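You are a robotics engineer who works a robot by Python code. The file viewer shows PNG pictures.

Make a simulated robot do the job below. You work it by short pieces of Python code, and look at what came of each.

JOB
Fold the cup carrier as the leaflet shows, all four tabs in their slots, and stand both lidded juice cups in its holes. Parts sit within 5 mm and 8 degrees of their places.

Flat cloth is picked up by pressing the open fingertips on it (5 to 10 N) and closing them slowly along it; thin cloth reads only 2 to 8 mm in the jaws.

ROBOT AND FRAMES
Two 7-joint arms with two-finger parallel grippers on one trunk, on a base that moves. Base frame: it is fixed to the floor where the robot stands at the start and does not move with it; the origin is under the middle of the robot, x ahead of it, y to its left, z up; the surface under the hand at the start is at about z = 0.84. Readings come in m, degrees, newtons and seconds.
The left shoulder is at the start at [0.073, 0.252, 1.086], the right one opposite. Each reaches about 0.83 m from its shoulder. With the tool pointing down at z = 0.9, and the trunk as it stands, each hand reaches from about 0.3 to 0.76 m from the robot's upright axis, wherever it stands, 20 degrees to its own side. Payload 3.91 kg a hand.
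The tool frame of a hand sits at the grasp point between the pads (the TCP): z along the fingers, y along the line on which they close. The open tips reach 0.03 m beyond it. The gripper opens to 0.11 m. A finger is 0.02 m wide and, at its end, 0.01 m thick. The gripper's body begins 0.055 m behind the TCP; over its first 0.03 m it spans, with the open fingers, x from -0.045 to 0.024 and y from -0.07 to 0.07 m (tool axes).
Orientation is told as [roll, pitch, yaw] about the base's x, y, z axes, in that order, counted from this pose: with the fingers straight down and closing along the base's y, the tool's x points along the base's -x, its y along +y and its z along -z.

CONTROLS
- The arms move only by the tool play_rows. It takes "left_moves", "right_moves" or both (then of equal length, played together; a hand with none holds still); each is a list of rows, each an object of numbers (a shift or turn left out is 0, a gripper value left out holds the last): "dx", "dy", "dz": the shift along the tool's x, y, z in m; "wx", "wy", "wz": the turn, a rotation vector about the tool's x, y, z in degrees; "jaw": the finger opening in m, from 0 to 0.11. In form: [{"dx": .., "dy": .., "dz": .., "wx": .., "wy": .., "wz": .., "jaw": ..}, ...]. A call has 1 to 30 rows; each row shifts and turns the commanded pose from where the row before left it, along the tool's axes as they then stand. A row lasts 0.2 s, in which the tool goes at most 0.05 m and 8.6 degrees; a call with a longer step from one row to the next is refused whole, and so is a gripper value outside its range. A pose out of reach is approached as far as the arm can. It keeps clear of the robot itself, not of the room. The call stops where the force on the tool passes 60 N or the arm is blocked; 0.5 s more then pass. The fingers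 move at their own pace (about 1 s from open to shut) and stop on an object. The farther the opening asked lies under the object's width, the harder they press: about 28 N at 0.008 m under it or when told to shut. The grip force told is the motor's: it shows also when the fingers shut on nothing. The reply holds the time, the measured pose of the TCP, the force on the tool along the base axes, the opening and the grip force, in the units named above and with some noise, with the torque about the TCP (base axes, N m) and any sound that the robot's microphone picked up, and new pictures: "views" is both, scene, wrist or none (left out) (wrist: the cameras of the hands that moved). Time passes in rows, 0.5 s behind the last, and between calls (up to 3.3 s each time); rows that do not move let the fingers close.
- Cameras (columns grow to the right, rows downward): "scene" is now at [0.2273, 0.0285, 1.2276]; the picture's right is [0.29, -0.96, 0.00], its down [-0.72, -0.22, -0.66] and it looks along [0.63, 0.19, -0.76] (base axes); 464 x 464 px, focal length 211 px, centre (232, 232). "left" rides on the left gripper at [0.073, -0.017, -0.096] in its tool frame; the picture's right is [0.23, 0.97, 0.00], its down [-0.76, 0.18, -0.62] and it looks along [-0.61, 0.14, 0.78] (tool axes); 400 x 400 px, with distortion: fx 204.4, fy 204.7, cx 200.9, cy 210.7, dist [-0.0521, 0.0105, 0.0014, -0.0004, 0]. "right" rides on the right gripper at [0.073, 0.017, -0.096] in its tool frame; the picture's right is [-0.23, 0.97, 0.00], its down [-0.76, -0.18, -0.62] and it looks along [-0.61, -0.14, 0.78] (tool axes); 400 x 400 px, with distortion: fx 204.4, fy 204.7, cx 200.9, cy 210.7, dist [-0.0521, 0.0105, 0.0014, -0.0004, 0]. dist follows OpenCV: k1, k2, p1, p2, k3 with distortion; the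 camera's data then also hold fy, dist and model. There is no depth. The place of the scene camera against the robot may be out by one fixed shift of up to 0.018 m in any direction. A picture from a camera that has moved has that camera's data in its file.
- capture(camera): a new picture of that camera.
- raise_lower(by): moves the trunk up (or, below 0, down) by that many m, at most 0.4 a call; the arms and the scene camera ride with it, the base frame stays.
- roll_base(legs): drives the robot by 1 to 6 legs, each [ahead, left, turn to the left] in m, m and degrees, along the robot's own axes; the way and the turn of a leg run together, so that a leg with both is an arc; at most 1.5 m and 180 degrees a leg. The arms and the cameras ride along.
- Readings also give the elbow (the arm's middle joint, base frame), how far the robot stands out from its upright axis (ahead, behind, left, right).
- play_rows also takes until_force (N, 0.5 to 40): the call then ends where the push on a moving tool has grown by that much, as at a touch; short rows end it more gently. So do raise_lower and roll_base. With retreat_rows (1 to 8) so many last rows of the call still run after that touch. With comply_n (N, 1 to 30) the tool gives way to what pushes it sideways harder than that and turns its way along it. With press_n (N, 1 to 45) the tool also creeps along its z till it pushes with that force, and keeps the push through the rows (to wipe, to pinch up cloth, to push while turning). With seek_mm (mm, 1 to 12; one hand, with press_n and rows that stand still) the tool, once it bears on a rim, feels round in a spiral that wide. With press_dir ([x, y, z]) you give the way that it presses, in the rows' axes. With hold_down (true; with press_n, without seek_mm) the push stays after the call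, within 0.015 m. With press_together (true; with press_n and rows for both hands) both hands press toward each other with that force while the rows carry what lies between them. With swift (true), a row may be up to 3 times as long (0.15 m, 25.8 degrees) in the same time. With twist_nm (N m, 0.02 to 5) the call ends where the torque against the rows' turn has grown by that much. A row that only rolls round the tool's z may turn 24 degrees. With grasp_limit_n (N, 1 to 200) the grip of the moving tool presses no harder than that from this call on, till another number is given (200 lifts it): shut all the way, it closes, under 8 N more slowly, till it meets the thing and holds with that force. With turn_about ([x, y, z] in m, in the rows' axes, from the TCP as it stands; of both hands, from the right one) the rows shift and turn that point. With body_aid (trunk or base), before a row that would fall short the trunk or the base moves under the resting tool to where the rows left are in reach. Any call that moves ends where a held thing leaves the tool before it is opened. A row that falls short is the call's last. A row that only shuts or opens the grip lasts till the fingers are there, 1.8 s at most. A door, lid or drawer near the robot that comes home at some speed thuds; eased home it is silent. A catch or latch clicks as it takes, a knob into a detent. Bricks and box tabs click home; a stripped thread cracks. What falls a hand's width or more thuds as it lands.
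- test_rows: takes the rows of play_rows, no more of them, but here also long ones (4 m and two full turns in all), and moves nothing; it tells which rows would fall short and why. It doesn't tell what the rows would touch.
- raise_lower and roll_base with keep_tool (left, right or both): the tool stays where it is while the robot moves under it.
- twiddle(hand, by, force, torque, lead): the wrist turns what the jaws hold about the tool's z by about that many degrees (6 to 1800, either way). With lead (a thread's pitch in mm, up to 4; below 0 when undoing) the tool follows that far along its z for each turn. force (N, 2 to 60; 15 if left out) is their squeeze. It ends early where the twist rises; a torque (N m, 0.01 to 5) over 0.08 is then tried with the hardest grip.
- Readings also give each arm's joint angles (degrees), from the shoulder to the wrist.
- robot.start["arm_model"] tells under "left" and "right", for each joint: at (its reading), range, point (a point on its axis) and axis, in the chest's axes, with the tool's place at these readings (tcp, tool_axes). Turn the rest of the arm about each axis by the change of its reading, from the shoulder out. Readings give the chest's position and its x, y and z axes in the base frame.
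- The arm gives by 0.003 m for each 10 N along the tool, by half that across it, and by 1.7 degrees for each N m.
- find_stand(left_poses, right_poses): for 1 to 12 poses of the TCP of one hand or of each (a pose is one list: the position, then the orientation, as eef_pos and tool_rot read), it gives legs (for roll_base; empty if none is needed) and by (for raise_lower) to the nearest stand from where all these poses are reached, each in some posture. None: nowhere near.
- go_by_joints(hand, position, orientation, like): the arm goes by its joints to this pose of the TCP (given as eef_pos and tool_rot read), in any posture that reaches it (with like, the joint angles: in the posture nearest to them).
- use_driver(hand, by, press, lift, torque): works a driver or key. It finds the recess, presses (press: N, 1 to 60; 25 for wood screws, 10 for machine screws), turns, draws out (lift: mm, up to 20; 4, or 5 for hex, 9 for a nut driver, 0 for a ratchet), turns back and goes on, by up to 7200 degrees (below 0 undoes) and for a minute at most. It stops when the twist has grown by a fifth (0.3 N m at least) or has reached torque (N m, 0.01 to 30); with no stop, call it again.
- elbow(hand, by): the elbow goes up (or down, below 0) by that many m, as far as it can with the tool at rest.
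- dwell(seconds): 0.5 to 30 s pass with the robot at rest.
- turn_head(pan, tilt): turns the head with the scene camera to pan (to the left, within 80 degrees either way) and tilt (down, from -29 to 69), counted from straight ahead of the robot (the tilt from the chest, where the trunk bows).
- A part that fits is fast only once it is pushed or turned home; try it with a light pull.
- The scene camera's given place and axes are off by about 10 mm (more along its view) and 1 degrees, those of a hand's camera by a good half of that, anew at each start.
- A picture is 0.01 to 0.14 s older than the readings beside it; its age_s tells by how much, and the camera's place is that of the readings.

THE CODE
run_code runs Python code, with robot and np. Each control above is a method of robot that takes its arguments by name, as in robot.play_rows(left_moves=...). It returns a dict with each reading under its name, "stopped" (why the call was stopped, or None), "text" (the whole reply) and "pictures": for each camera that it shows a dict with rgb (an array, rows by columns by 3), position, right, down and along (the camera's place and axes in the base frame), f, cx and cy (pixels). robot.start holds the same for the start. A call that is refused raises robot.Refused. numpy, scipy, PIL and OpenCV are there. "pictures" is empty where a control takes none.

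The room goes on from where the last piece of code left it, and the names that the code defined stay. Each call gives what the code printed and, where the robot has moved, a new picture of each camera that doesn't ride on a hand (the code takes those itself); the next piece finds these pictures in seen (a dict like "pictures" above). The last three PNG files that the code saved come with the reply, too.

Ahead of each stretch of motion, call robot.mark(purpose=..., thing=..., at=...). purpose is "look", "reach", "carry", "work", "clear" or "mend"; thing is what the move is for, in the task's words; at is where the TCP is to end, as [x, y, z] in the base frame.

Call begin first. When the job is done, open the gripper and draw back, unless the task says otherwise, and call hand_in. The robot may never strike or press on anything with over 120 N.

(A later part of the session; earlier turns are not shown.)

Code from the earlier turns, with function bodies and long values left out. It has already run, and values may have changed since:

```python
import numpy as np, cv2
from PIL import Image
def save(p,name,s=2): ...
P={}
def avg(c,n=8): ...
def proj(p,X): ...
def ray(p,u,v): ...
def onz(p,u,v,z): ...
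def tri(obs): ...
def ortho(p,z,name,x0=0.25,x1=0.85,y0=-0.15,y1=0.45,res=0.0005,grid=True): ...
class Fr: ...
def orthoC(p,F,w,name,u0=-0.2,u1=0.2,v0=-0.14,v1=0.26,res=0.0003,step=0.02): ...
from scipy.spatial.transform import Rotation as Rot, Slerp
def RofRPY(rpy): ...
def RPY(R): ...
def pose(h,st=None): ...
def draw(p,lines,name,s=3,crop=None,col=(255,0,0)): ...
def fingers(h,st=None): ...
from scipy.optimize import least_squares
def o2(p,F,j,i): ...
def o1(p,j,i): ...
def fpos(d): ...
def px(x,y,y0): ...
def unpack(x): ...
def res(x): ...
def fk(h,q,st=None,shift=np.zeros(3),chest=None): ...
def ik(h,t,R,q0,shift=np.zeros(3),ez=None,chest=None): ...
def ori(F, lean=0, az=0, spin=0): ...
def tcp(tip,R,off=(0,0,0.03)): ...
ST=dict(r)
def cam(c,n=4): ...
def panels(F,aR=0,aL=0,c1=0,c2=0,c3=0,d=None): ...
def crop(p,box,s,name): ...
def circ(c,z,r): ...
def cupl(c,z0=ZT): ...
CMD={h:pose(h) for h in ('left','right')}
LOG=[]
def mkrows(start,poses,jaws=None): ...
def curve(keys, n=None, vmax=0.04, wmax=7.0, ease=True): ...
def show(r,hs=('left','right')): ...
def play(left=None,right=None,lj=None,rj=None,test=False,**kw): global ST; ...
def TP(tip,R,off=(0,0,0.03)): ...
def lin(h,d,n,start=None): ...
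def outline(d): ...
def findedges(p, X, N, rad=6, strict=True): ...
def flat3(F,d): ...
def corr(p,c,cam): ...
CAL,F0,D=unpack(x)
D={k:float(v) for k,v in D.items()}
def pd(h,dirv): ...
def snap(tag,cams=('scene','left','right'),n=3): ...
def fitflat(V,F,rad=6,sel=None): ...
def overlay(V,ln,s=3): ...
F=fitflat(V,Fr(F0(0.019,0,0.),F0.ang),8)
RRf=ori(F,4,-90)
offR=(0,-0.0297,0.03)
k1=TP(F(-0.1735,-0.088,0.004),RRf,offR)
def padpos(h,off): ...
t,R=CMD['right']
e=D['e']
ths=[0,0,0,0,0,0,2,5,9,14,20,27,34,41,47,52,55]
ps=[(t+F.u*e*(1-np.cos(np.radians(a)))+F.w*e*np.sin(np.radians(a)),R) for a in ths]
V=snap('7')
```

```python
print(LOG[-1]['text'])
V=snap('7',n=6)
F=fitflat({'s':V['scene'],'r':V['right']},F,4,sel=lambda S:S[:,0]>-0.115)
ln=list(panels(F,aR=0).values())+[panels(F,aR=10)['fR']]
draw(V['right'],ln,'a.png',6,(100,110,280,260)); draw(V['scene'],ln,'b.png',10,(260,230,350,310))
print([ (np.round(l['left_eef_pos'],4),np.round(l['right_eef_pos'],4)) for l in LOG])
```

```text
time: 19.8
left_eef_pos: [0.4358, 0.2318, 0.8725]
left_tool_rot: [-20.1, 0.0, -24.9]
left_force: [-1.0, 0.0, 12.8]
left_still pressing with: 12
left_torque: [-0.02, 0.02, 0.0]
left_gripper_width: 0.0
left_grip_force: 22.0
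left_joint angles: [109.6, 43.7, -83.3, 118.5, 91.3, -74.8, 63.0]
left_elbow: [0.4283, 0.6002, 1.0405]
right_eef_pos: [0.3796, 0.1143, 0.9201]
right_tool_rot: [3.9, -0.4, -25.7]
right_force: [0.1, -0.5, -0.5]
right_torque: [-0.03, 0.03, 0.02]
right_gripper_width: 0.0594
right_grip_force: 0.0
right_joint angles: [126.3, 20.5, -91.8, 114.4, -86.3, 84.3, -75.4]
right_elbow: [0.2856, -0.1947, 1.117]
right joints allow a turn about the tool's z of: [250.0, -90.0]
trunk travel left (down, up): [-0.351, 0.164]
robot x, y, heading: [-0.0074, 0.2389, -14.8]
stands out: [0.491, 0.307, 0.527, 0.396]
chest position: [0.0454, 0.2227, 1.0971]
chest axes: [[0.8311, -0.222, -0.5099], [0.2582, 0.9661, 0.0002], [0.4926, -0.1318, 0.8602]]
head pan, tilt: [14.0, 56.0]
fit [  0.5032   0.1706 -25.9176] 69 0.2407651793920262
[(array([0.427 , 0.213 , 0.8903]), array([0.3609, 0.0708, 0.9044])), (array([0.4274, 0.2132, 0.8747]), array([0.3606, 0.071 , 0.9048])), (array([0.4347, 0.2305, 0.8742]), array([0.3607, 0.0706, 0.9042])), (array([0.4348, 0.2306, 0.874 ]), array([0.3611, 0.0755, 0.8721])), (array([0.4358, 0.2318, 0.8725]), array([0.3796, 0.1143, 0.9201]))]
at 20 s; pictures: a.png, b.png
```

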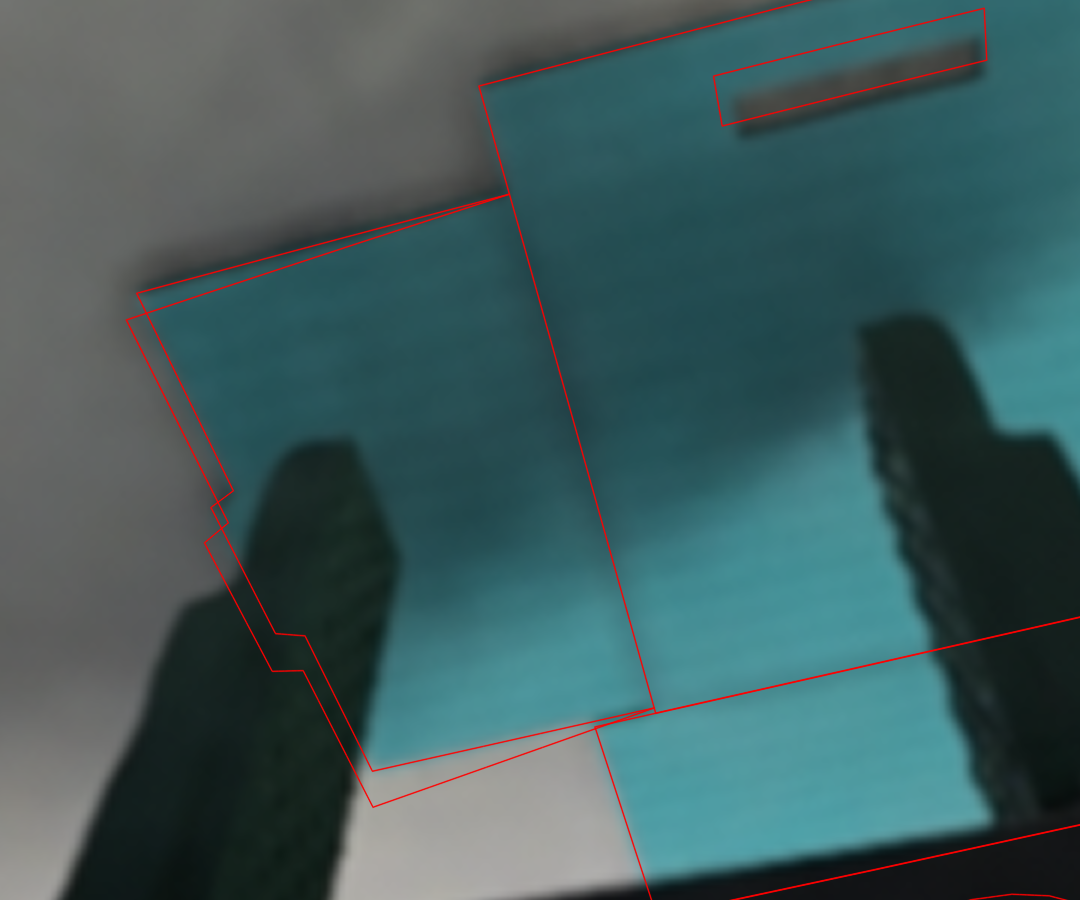

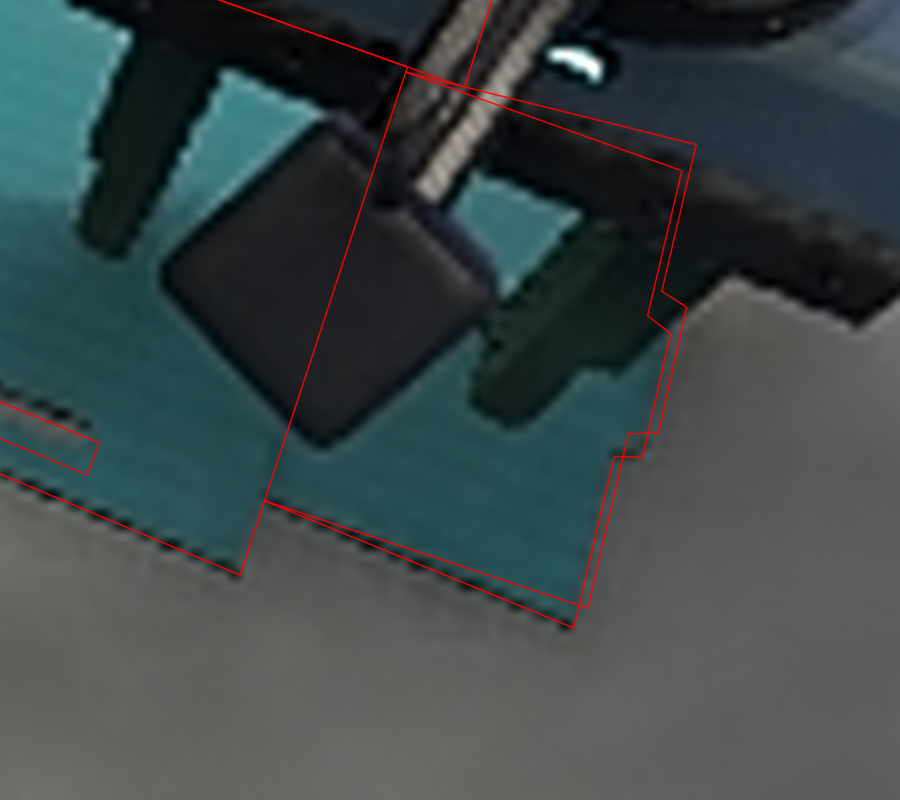

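```python
CMD['right']=pose('right')
vm=(D['fv0']+D['fv1'])/2
Rp=ori(F,0,0,90)
k1=TP(F(-0.157,vm,0.012),Rp)
km=(F(-0.14,-0.068,0.07),Rot.from_rotvec([0,0,np.radians(45)]).as_matrix()@ori(F,2,-90))
ps=curve([CMD['right'],km,k1],13)
play(right=ps,rj=0.11,test=True)
q,e_,pts=ik('right',k1[0],k1[1],np.array(ST['right_joint angles'])); print(q,e_,pts[3])
k2=TP(F(-0.095,vm,0.044),Rp); q,e_,pts=ik('right',k2[0],k2[1],q); print(q,e_,pts[3])
play(right=ps+[TP(F(-0.157,vm,0.0),Rp),TP(F(-0.14,vm,0.03),Rp),k2],rj=0.11,test=True)
print(max(np.linalg.norm([r_['wx'],r_['wy'],r_['wz']]) for r_ in mkrows(CMD['right'],ps)))
```

```text
every row is in reach
[ 122.5611   27.7285  -94.1697  114.5959  -89.9844   86.3771 -172.    ] 0.9465597491557177 [ 0.2618 -0.2289  1.0949]
[ 125.0769   17.0962  -91.3751  104.906   -85.9325   88.8576 -171.3268] 0.0006854705733491127 [ 0.2941 -0.1762  1.1113]
every row is in reach
7.813724304694597
at 20 s; pictures: scene
```

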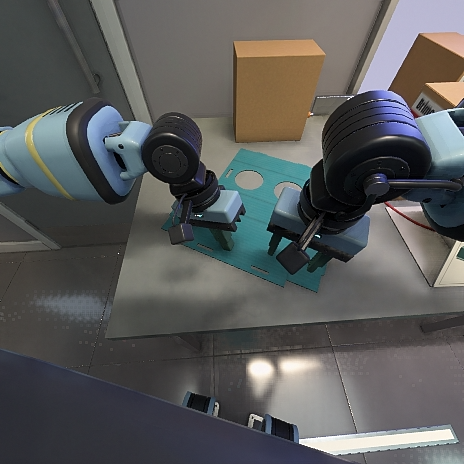

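```python
robot.mark(purpose="mend",thing="right end flap: pinch by its side edges",at=list(map(float,k1[0]-[0,0,0.015])))
r=play(right=ps,rj=0.11); print(ST['right_joint angles'])
V=snap('8',n=4); overlay(V,list(panels(F).values()))
```

```text
t 22.9 stopped: None
  left tip uvw [ 15.3 -87.2   1. ] tcp [0.4358 0.2318 0.8725] [-20.1, 0.0, -24.9] F [0.3, -0.1, 12.8] T [-0.03, 0.01, -0.01] jaw 0.0 21.7 elb [0.43 0.6  1.04] cmd-err [ 1.1  1.3 -1.7]
  right tip uvw [-157.7  -55.8   11.6] tcp [0.3842 0.0531 0.8849] [0.2, 0.2, 63.9] F [-1.1, -0.2, -0.4] T [0.0, 0.05, -0.03] jaw 0.1099 0.0 elb [ 0.26 -0.23  1.09] cmd-err [-2.4  0.5 -0.4]
  >> right joints allow a turn about the tool's z of: [340.0, 0.0]
[122.1, 27.8, -93.8, 114.5, -89.8, 86.8, -172.2]
at 23 s; pictures: scene, scene.png, left.png, right.png
```

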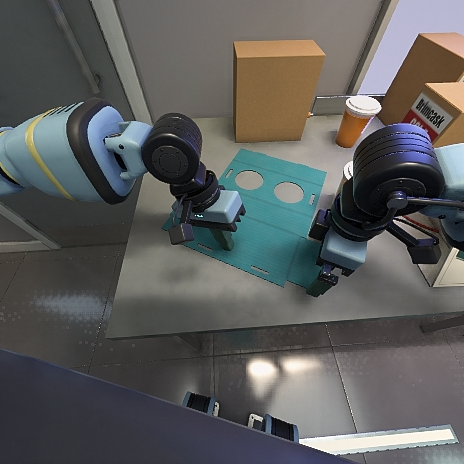

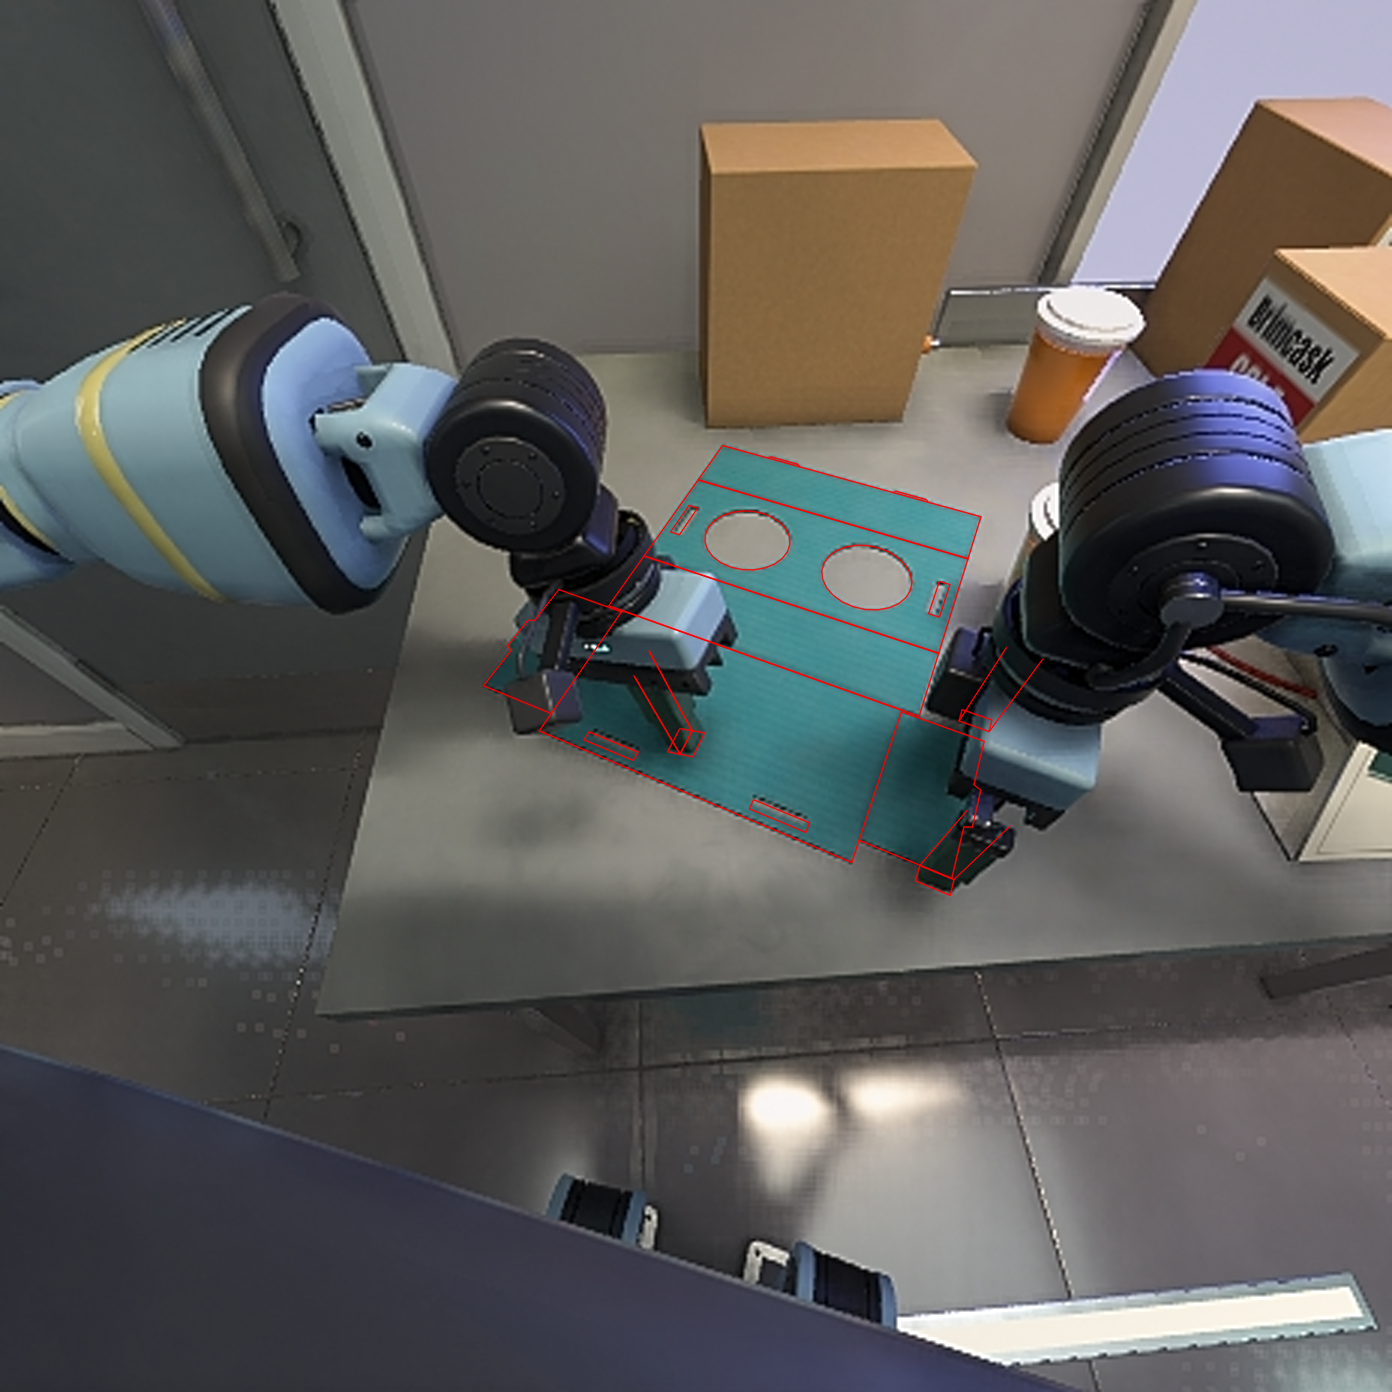

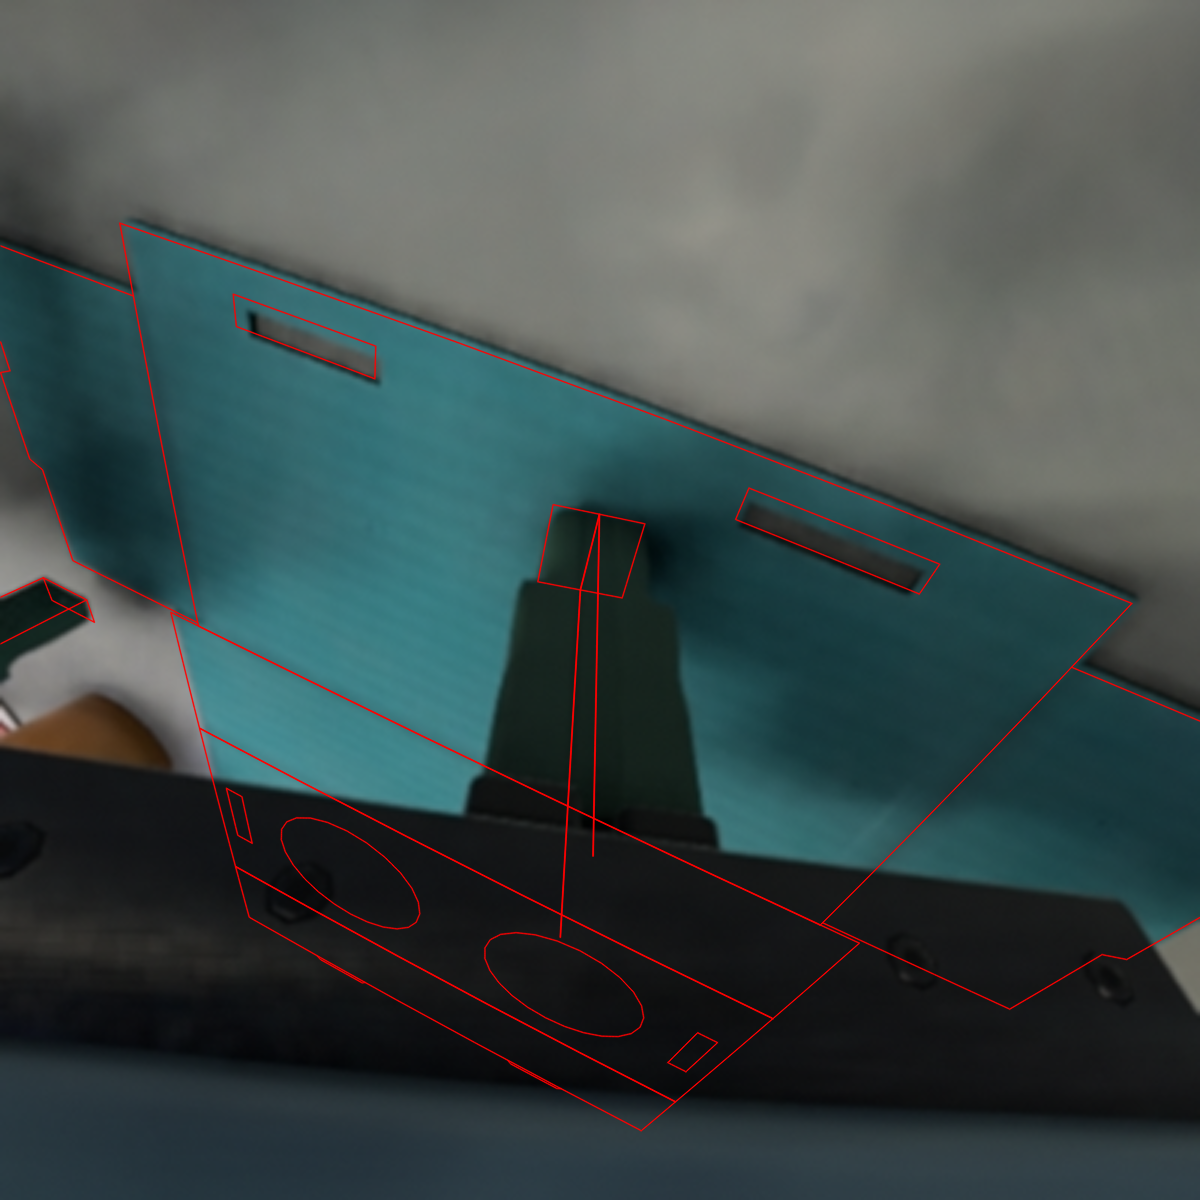

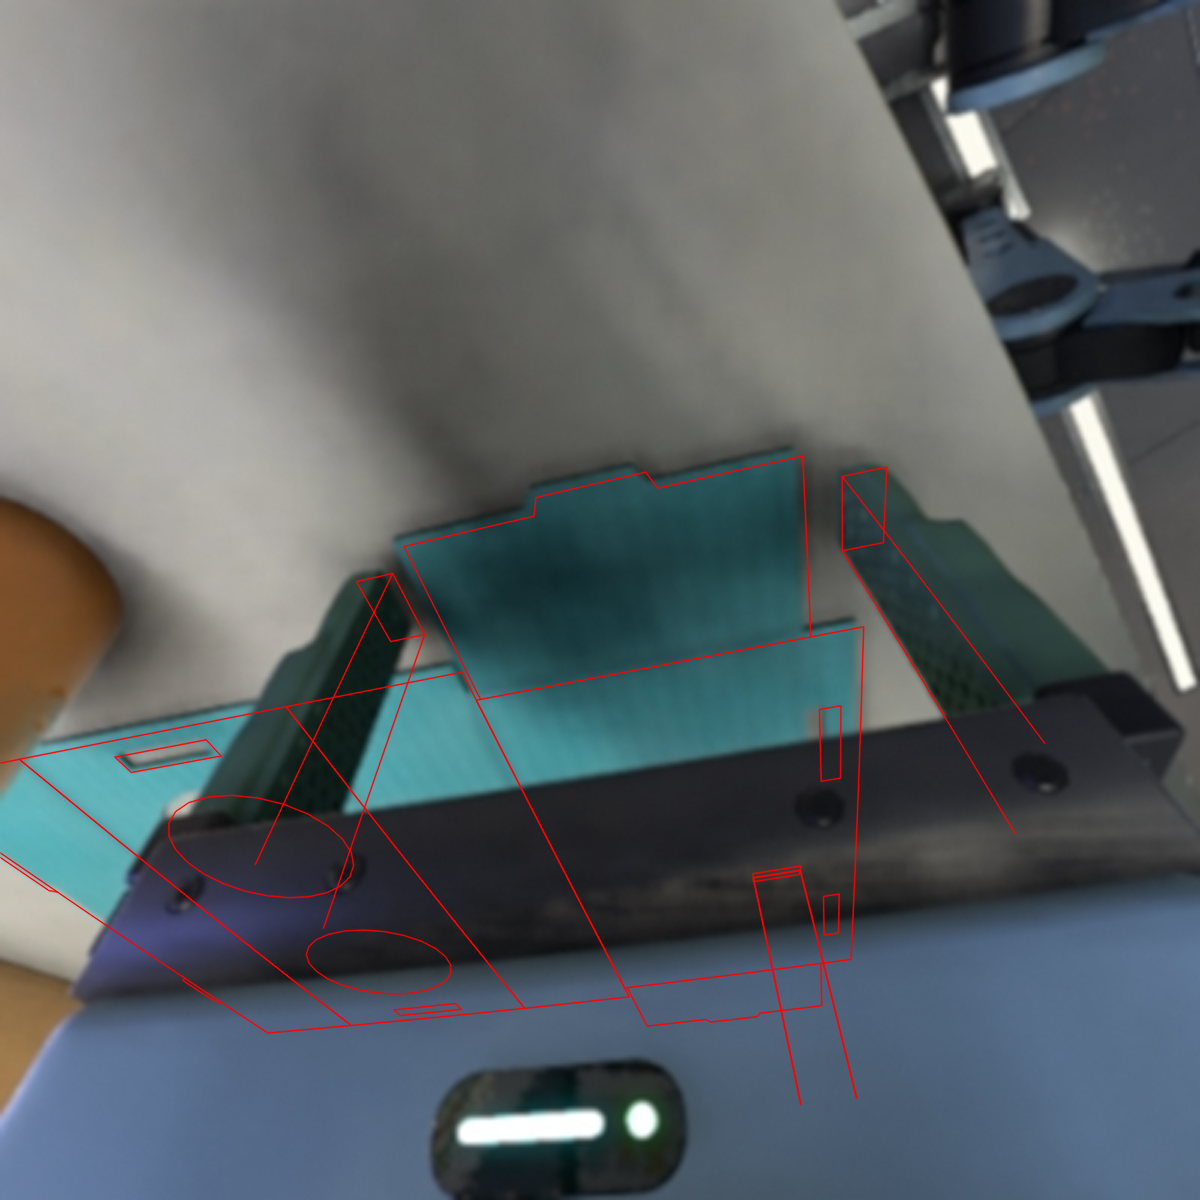

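```python
t,R=CMD['right']
k=(t+F.v*0.0035-F.w*0.008,R)
ps=curve([CMD['right'],k],3,ease=False)+lin('right',[0,0,-0.010],7,k)
r=play(right=ps,until_force=2.5)
V=snap('9',cams=('right',),n=3); draw(V['right'],list(panels(F).values())+fingers('right'),'a.png',5,(90,120,330,260))
```

```text
t 25.2 stopped: stopped in row 9 (right hand): the force on the tool changed by as much as was asked; the commanded pose now lies on the row's line, as far along as the tool got
  left tip uvw [ 15.3 -87.1   1.2] tcp [0.4358 0.2318 0.8727] [-20.1, -0.1, -24.9] F [-0.7, -1.1, 11.5] T [-0.04, 0.05, 0.02] jaw 0.0 21.7 elb [0.43 0.6  1.04] cmd-err [ 1.1  1.3 -1.5]
  right tip uvw [-159.5  -51.8   -2.9] tcp [0.387  0.0497 0.8704] [0.2, 0.1, 63.2] F [-0.7, 0.4, 0.2] T [0.01, 0.0, 0.0] jaw 0.1099 0.0 elb [ 0.26 -0.23  1.11] cmd-err [-2.8 -1.4  3.1]
  >> right joints allow a turn about the tool's z of: [340.0, 0.0]
  >> stopped in row 9 (right hand): the force on the tool changed by as much as was asked; the commanded pose now lies on the row's line, as far along as the tool got
at 25 s; pictures: scene, a.png
```

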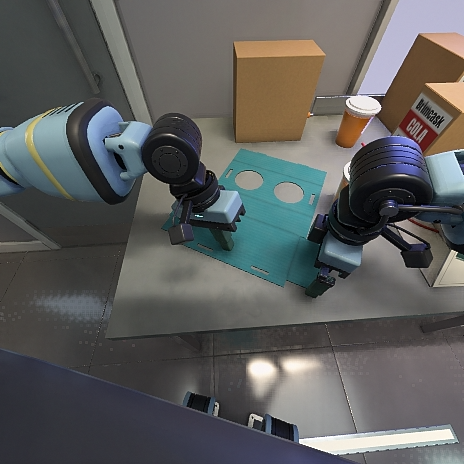

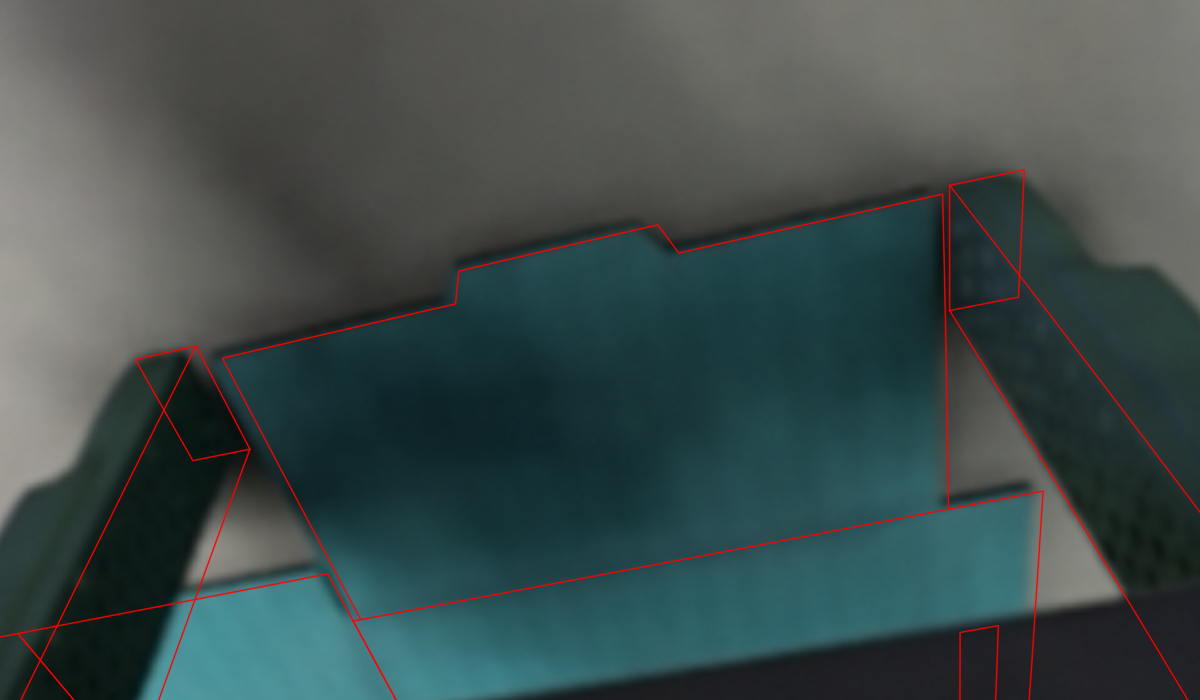

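```python
robot.mark(purpose="work",thing="fold up the right end flap",at=list(map(float,F(-0.098,-0.052,0.074))))
r=play(right=[CMD['right']],rj=0.0,grasp_limit_n=12)
G0=CMD['right']; rad=0.0478
def flap_pose(G0,sg,a,rad,w0=-0.0015):
    # pinch point starts at radius rad outward, w0 under the hinge
    a=np.radians(a); t,R=G0
    du=rad*np.cos(a)-w0*np.sin(a)-rad; dw=rad*np.sin(a)+w0*np.cos(a)-w0
    return (t+sg*F.u*du+F.w*dw,R)
if ST['right_gripper_width']>0.095:
    r=play(right=[flap_pose(G0,-1,a,rad,0) for a in (3,8,15,23,30,30,30)])
    V=snap('10',cams=('right','left'),n=3); overlay(V,list(panels(F,aR=30).values()))
```

```text
t 26.2 stopped: None
  left tip uvw [ 15.4 -86.9   1.1] tcp [0.436  0.2318 0.8726] [-20.1, -0.3, -25.0] F [-0.1, -0.9, 13.4] T [-0.06, 0.0, 0.01] jaw 0.0 21.9 elb [0.43 0.6  1.04] cmd-err [ 1.3  1.3 -1.6]
  right tip uvw [-159.4  -51.6   -2.9] tcp [0.3873 0.0497 0.8704] [0.3, 0.1, 63.2] F [-1.7, -1.0, 1.6] T [0.01, 0.02, 0.0] jaw 0.1043 10.5 elb [ 0.26 -0.23  1.11] cmd-err [0.3 0.  0. ]
  >> right joints allow a turn about the tool's z of: [340.0, 0.0]
t 27.8 stopped: None
  left tip uvw [ 15.5 -86.8   1.3] tcp [0.4361 0.2317 0.8728] [-19.9, -0.2, -25.0] F [0.7, 2.4, 12.3] T [0.05, 0.03, -0.01] jaw 0.0 21.8 elb [0.43 0.6  1.04] cmd-err [ 1.4  1.2 -1.4]
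  right tip uvw [-153.1  -49.4   21.2] tcp [0.3919 0.0546 0.8945] [0.0, 0.3, 63.4] F [0.1, -4.4, -1.4] T [-0.13, 0.0, -0.21] jaw 0.1042 9.8 elb [ 0.27 -0.22  1.08] cmd-err [ 2.1 -0.9  0.2]
  >> right joints allow a turn about the tool's z of: [340.0, 0.0]
at 28 s; pictures: scene, right.png, left.png
```

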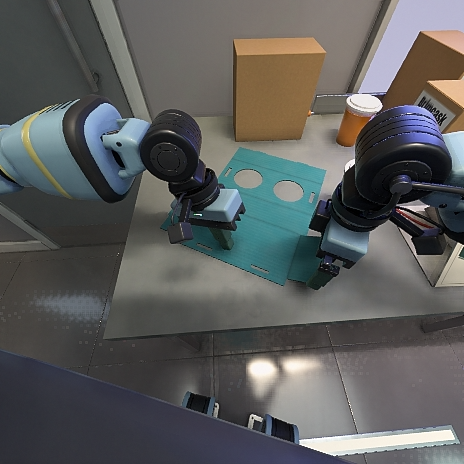

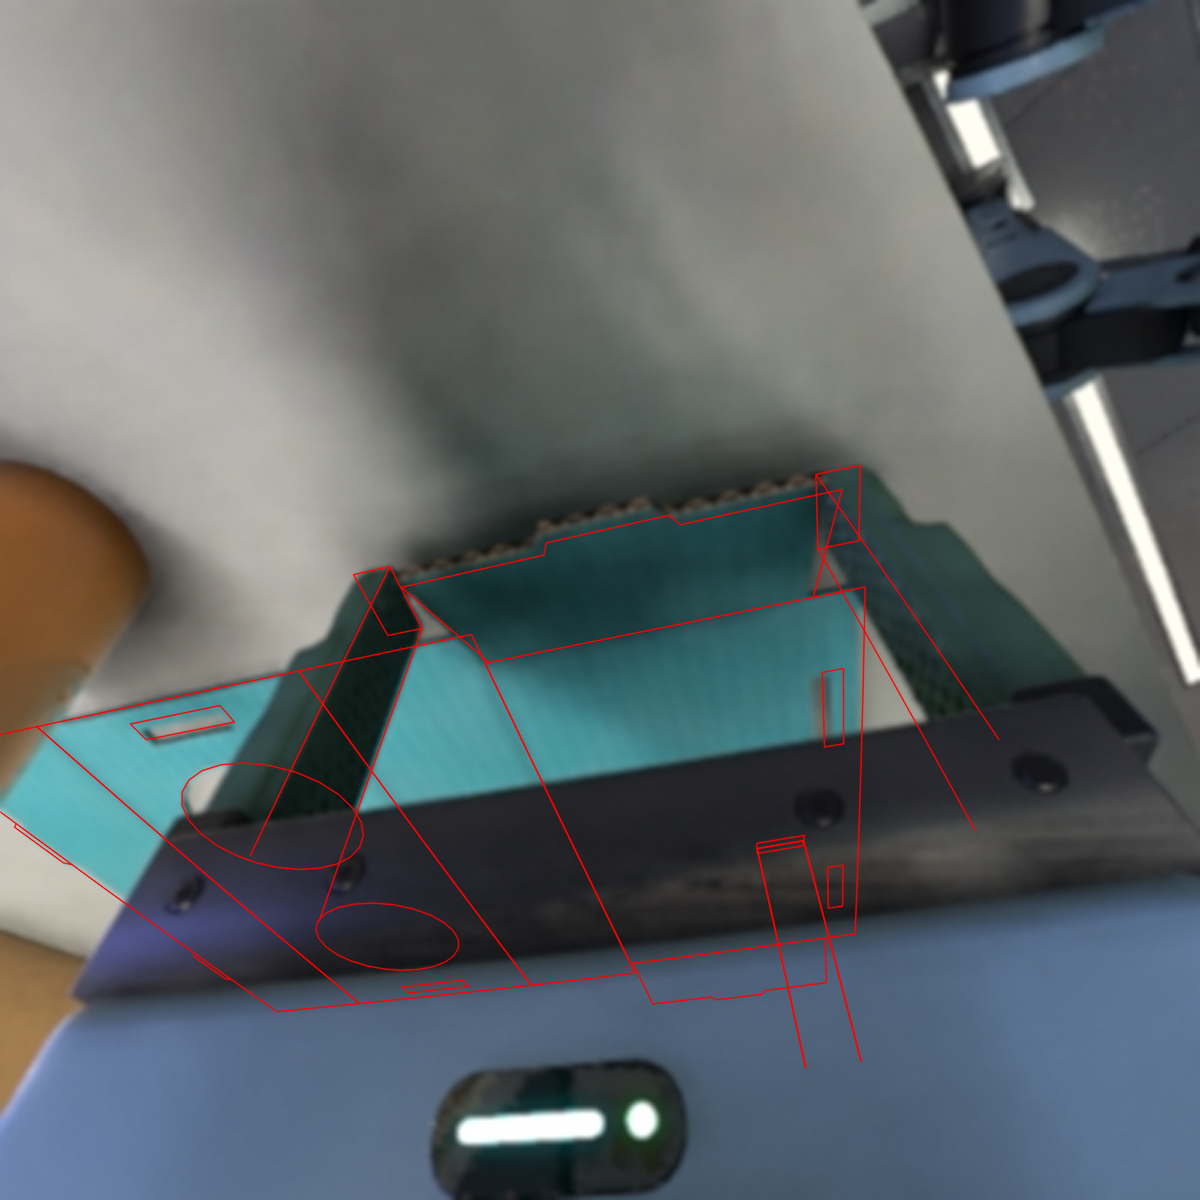

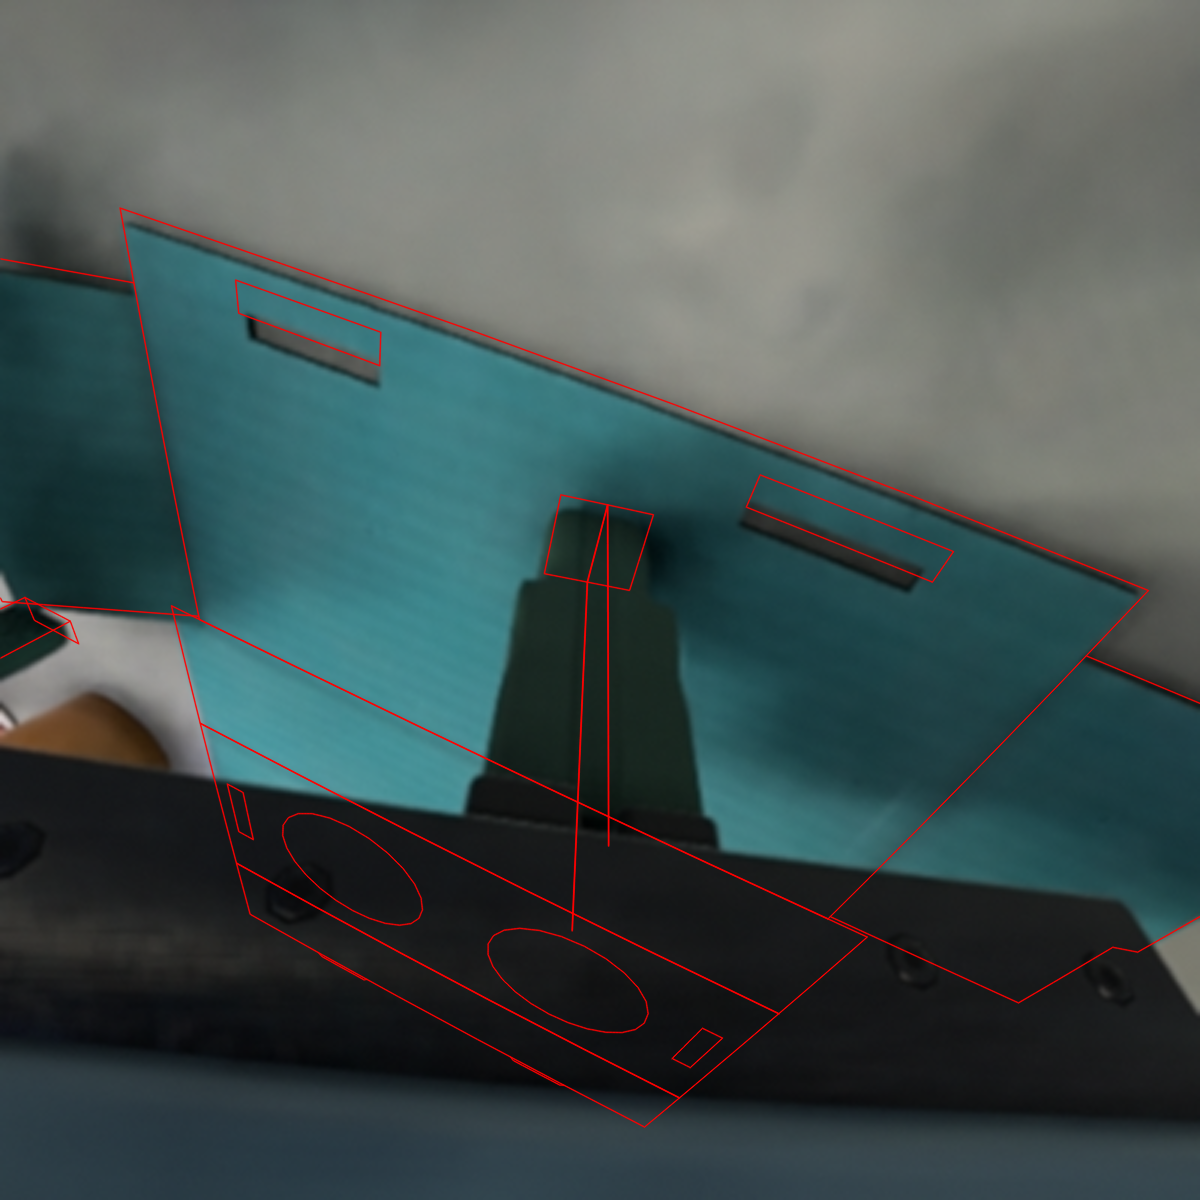

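```python
G1=CMD['right']
def arc(G,sg,a0,a,rad):
    t,R=G; a0,a=np.radians([a0,a]); return (t+sg*F.u*rad*(np.cos(a)-np.cos(a0))+F.w*rad*(np.sin(a)-np.sin(a0)),R)
r=play(right=[arc(G1,-1,28,a,0.051) for a in (34,44,56,68,80,91,100,106,108,108,108)])
V=snap('11',n=3); overlay(V,list(panels(F,aR=108).values()))
```

```text
t 30.0 stopped: None
  left tip uvw [ 15.5 -86.9   1.2] tcp [0.436  0.2318 0.8727] [-19.9, -0.3, -25.0] F [1.6, 0.7, 13.4] T [0.01, -0.05, -0.03] jaw 0.0 21.7 elb [0.43 0.6  1.04] cmd-err [ 1.3  1.3 -1.5]
  right tip uvw [-92.9 -51.2  50.1] tcp [0.4166 0.1095 0.9234] [0.0, 0.2, 63.7] F [1.4, -1.0, 7.8] T [-0.08, 0.01, -0.04] jaw 0.1042 10.4 elb [ 0.3  -0.17  1.1 ] cmd-err [ 0.2 -0.6  4.5]
  >> right joints allow a turn about the tool's z of: [340.0, 0.0]
at 30 s; pictures: scene, scene.png, left.png, right.png
```

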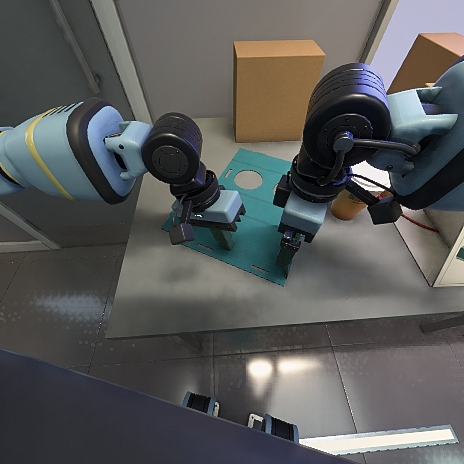

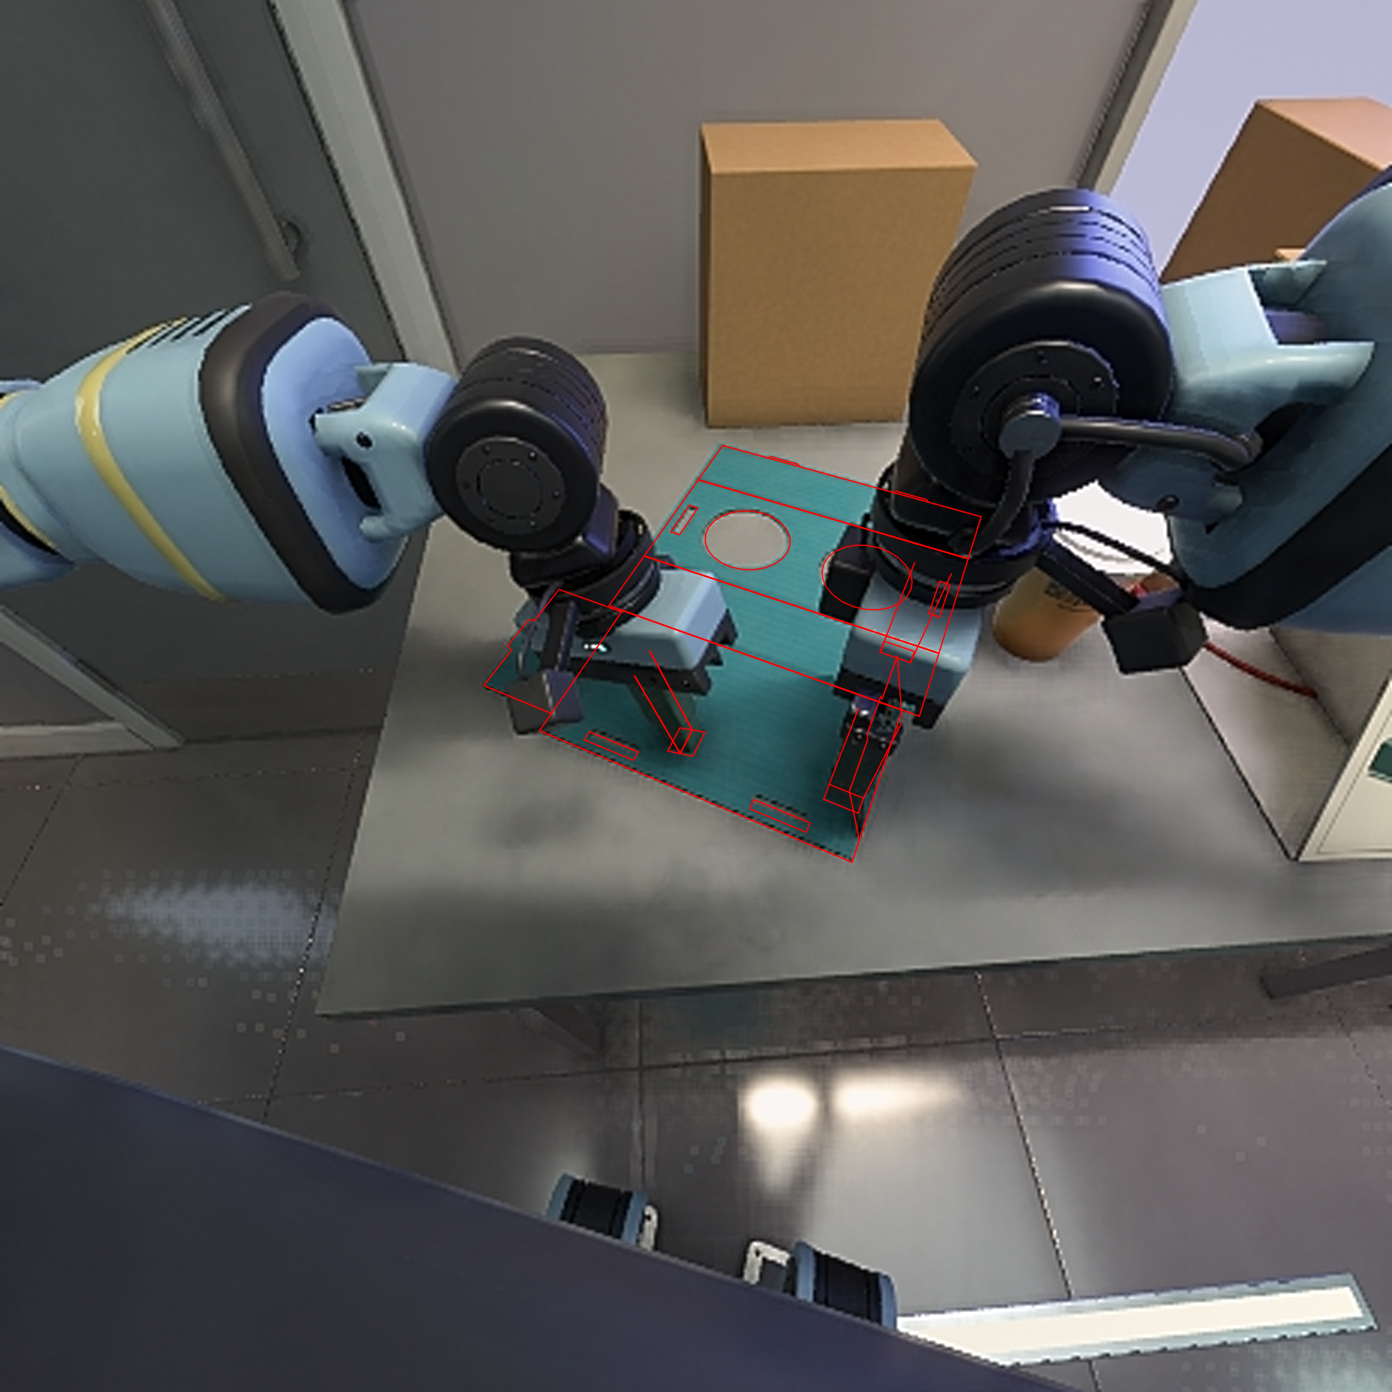

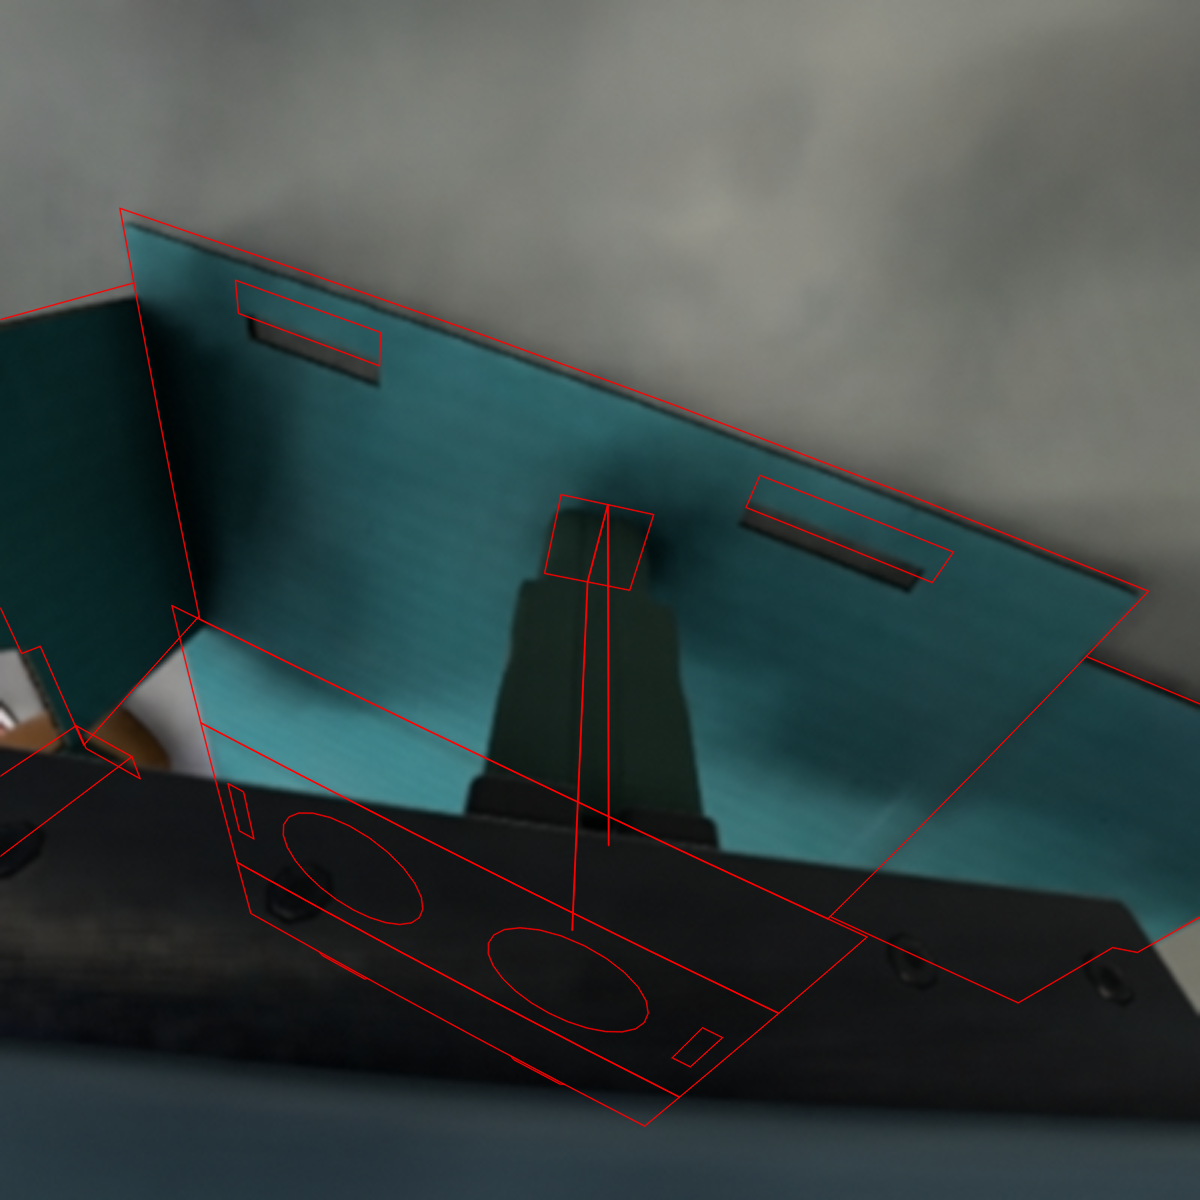

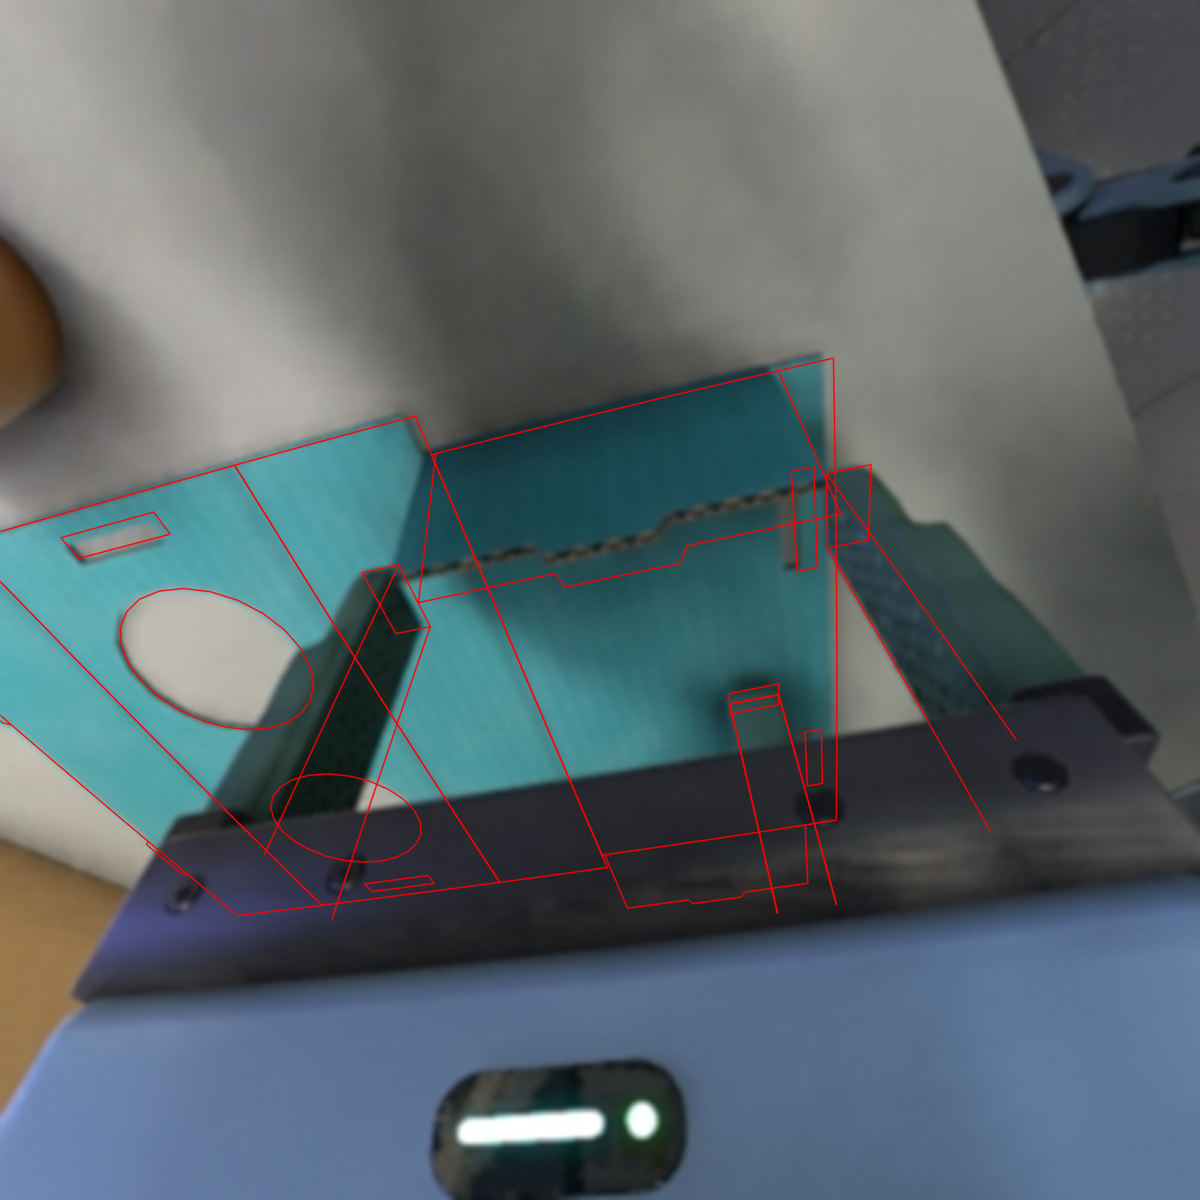

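```python
V11=V
r=play(right=[CMD['right']],rj=0.11)
V=snap('12',n=4)
def refine(p,F,sel,rad=6,sp=0.003,sr=0.008,verbose=True):
    X,N=flat3(F,D); idx=np.where(sel(outline(D)))[0]; X=X[idx];N=N[idx]; c=np.zeros(6)
    for it in range(3):
        e=findedges(corr(p,c,'x'),X,N,rad if it==0 else 4)
        if not e: return p
        def rs(c): return np.r_[((proj(corr(p,c,'x'),X[[a[0] for a in e]])-np.array([a[1] for a in e]))*np.array([a[2] for a in e])).sum(1)/0.5,c[:3]/sp,c[3:]/sr]
        s=least_squares(rs,c,x_scale=0.01,loss='soft_l1'); c=s.x
    if verbose: print('refine',len(e),np.round(c,4),'rms %.2f'%(0.5*np.sqrt(np.mean(s.fun[:-6]**2))))
    return corr(p,c,'x')
selR=lambda S:(S[:,0]>-0.113)|(S[:,1]>0.005)
for tag,W in (('a',V11),('b',V)):
    pr_=refine(W['right'],F,selR); pl_=refine(W['left'],F,selR)
    ln=[v for k,v in panels(F).items() if k!='fR']+[panels(F,aR=a)['fR'] for a in (80,90,100)]
    a=draw(pr_,ln,None,6,(110,100,300,220)); b=draw(pl_,ln,None,4,(0,75,110,255))
    Image.fromarray(np.concatenate([a,b],1)).save(tag+'.png')
```

```text
t 31.4 stopped: None
  left tip uvw [ 15.4 -86.8   1.3] tcp [0.436  0.2317 0.8728] [-19.9, -0.3, -24.9] F [1.7, 1.1, 11.6] T [0.02, -0.01, -0.01] jaw 0.0 22.2 elb [0.43 0.6  1.04] cmd-err [ 1.3  1.2 -1.4]
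  right tip uvw [-92.9 -51.4  50.6] tcp [0.4164 0.1095 0.9239] [0.0, 0.1, 63.9] F [0.1, -0.3, -1.2] T [-0.03, 0.0, 0.03] jaw 0.11 0.0 elb [ 0.3  -0.17  1.1 ] cmd-err [ 0.  -0.6  5. ]
  >> right joints allow a turn about the tool's z of: [340.0, 0.0]
refine 39 [ 0.0035  0.0004 -0.0005 -0.002  -0.0055  0.0051] rms 0.17
refine 26 [ 0.0014 -0.0016 -0.0012 -0.0012 -0.006   0.0054] rms 0.14
refine 37 [ 0.0037  0.0002 -0.0004 -0.0026 -0.0062  0.0054] rms 0.20
refine 27 [ 0.0014 -0.0015 -0.0011 -0.0007 -0.0059  0.0056] rms 0.16
at 31 s; pictures: scene, a.png, b.png
```

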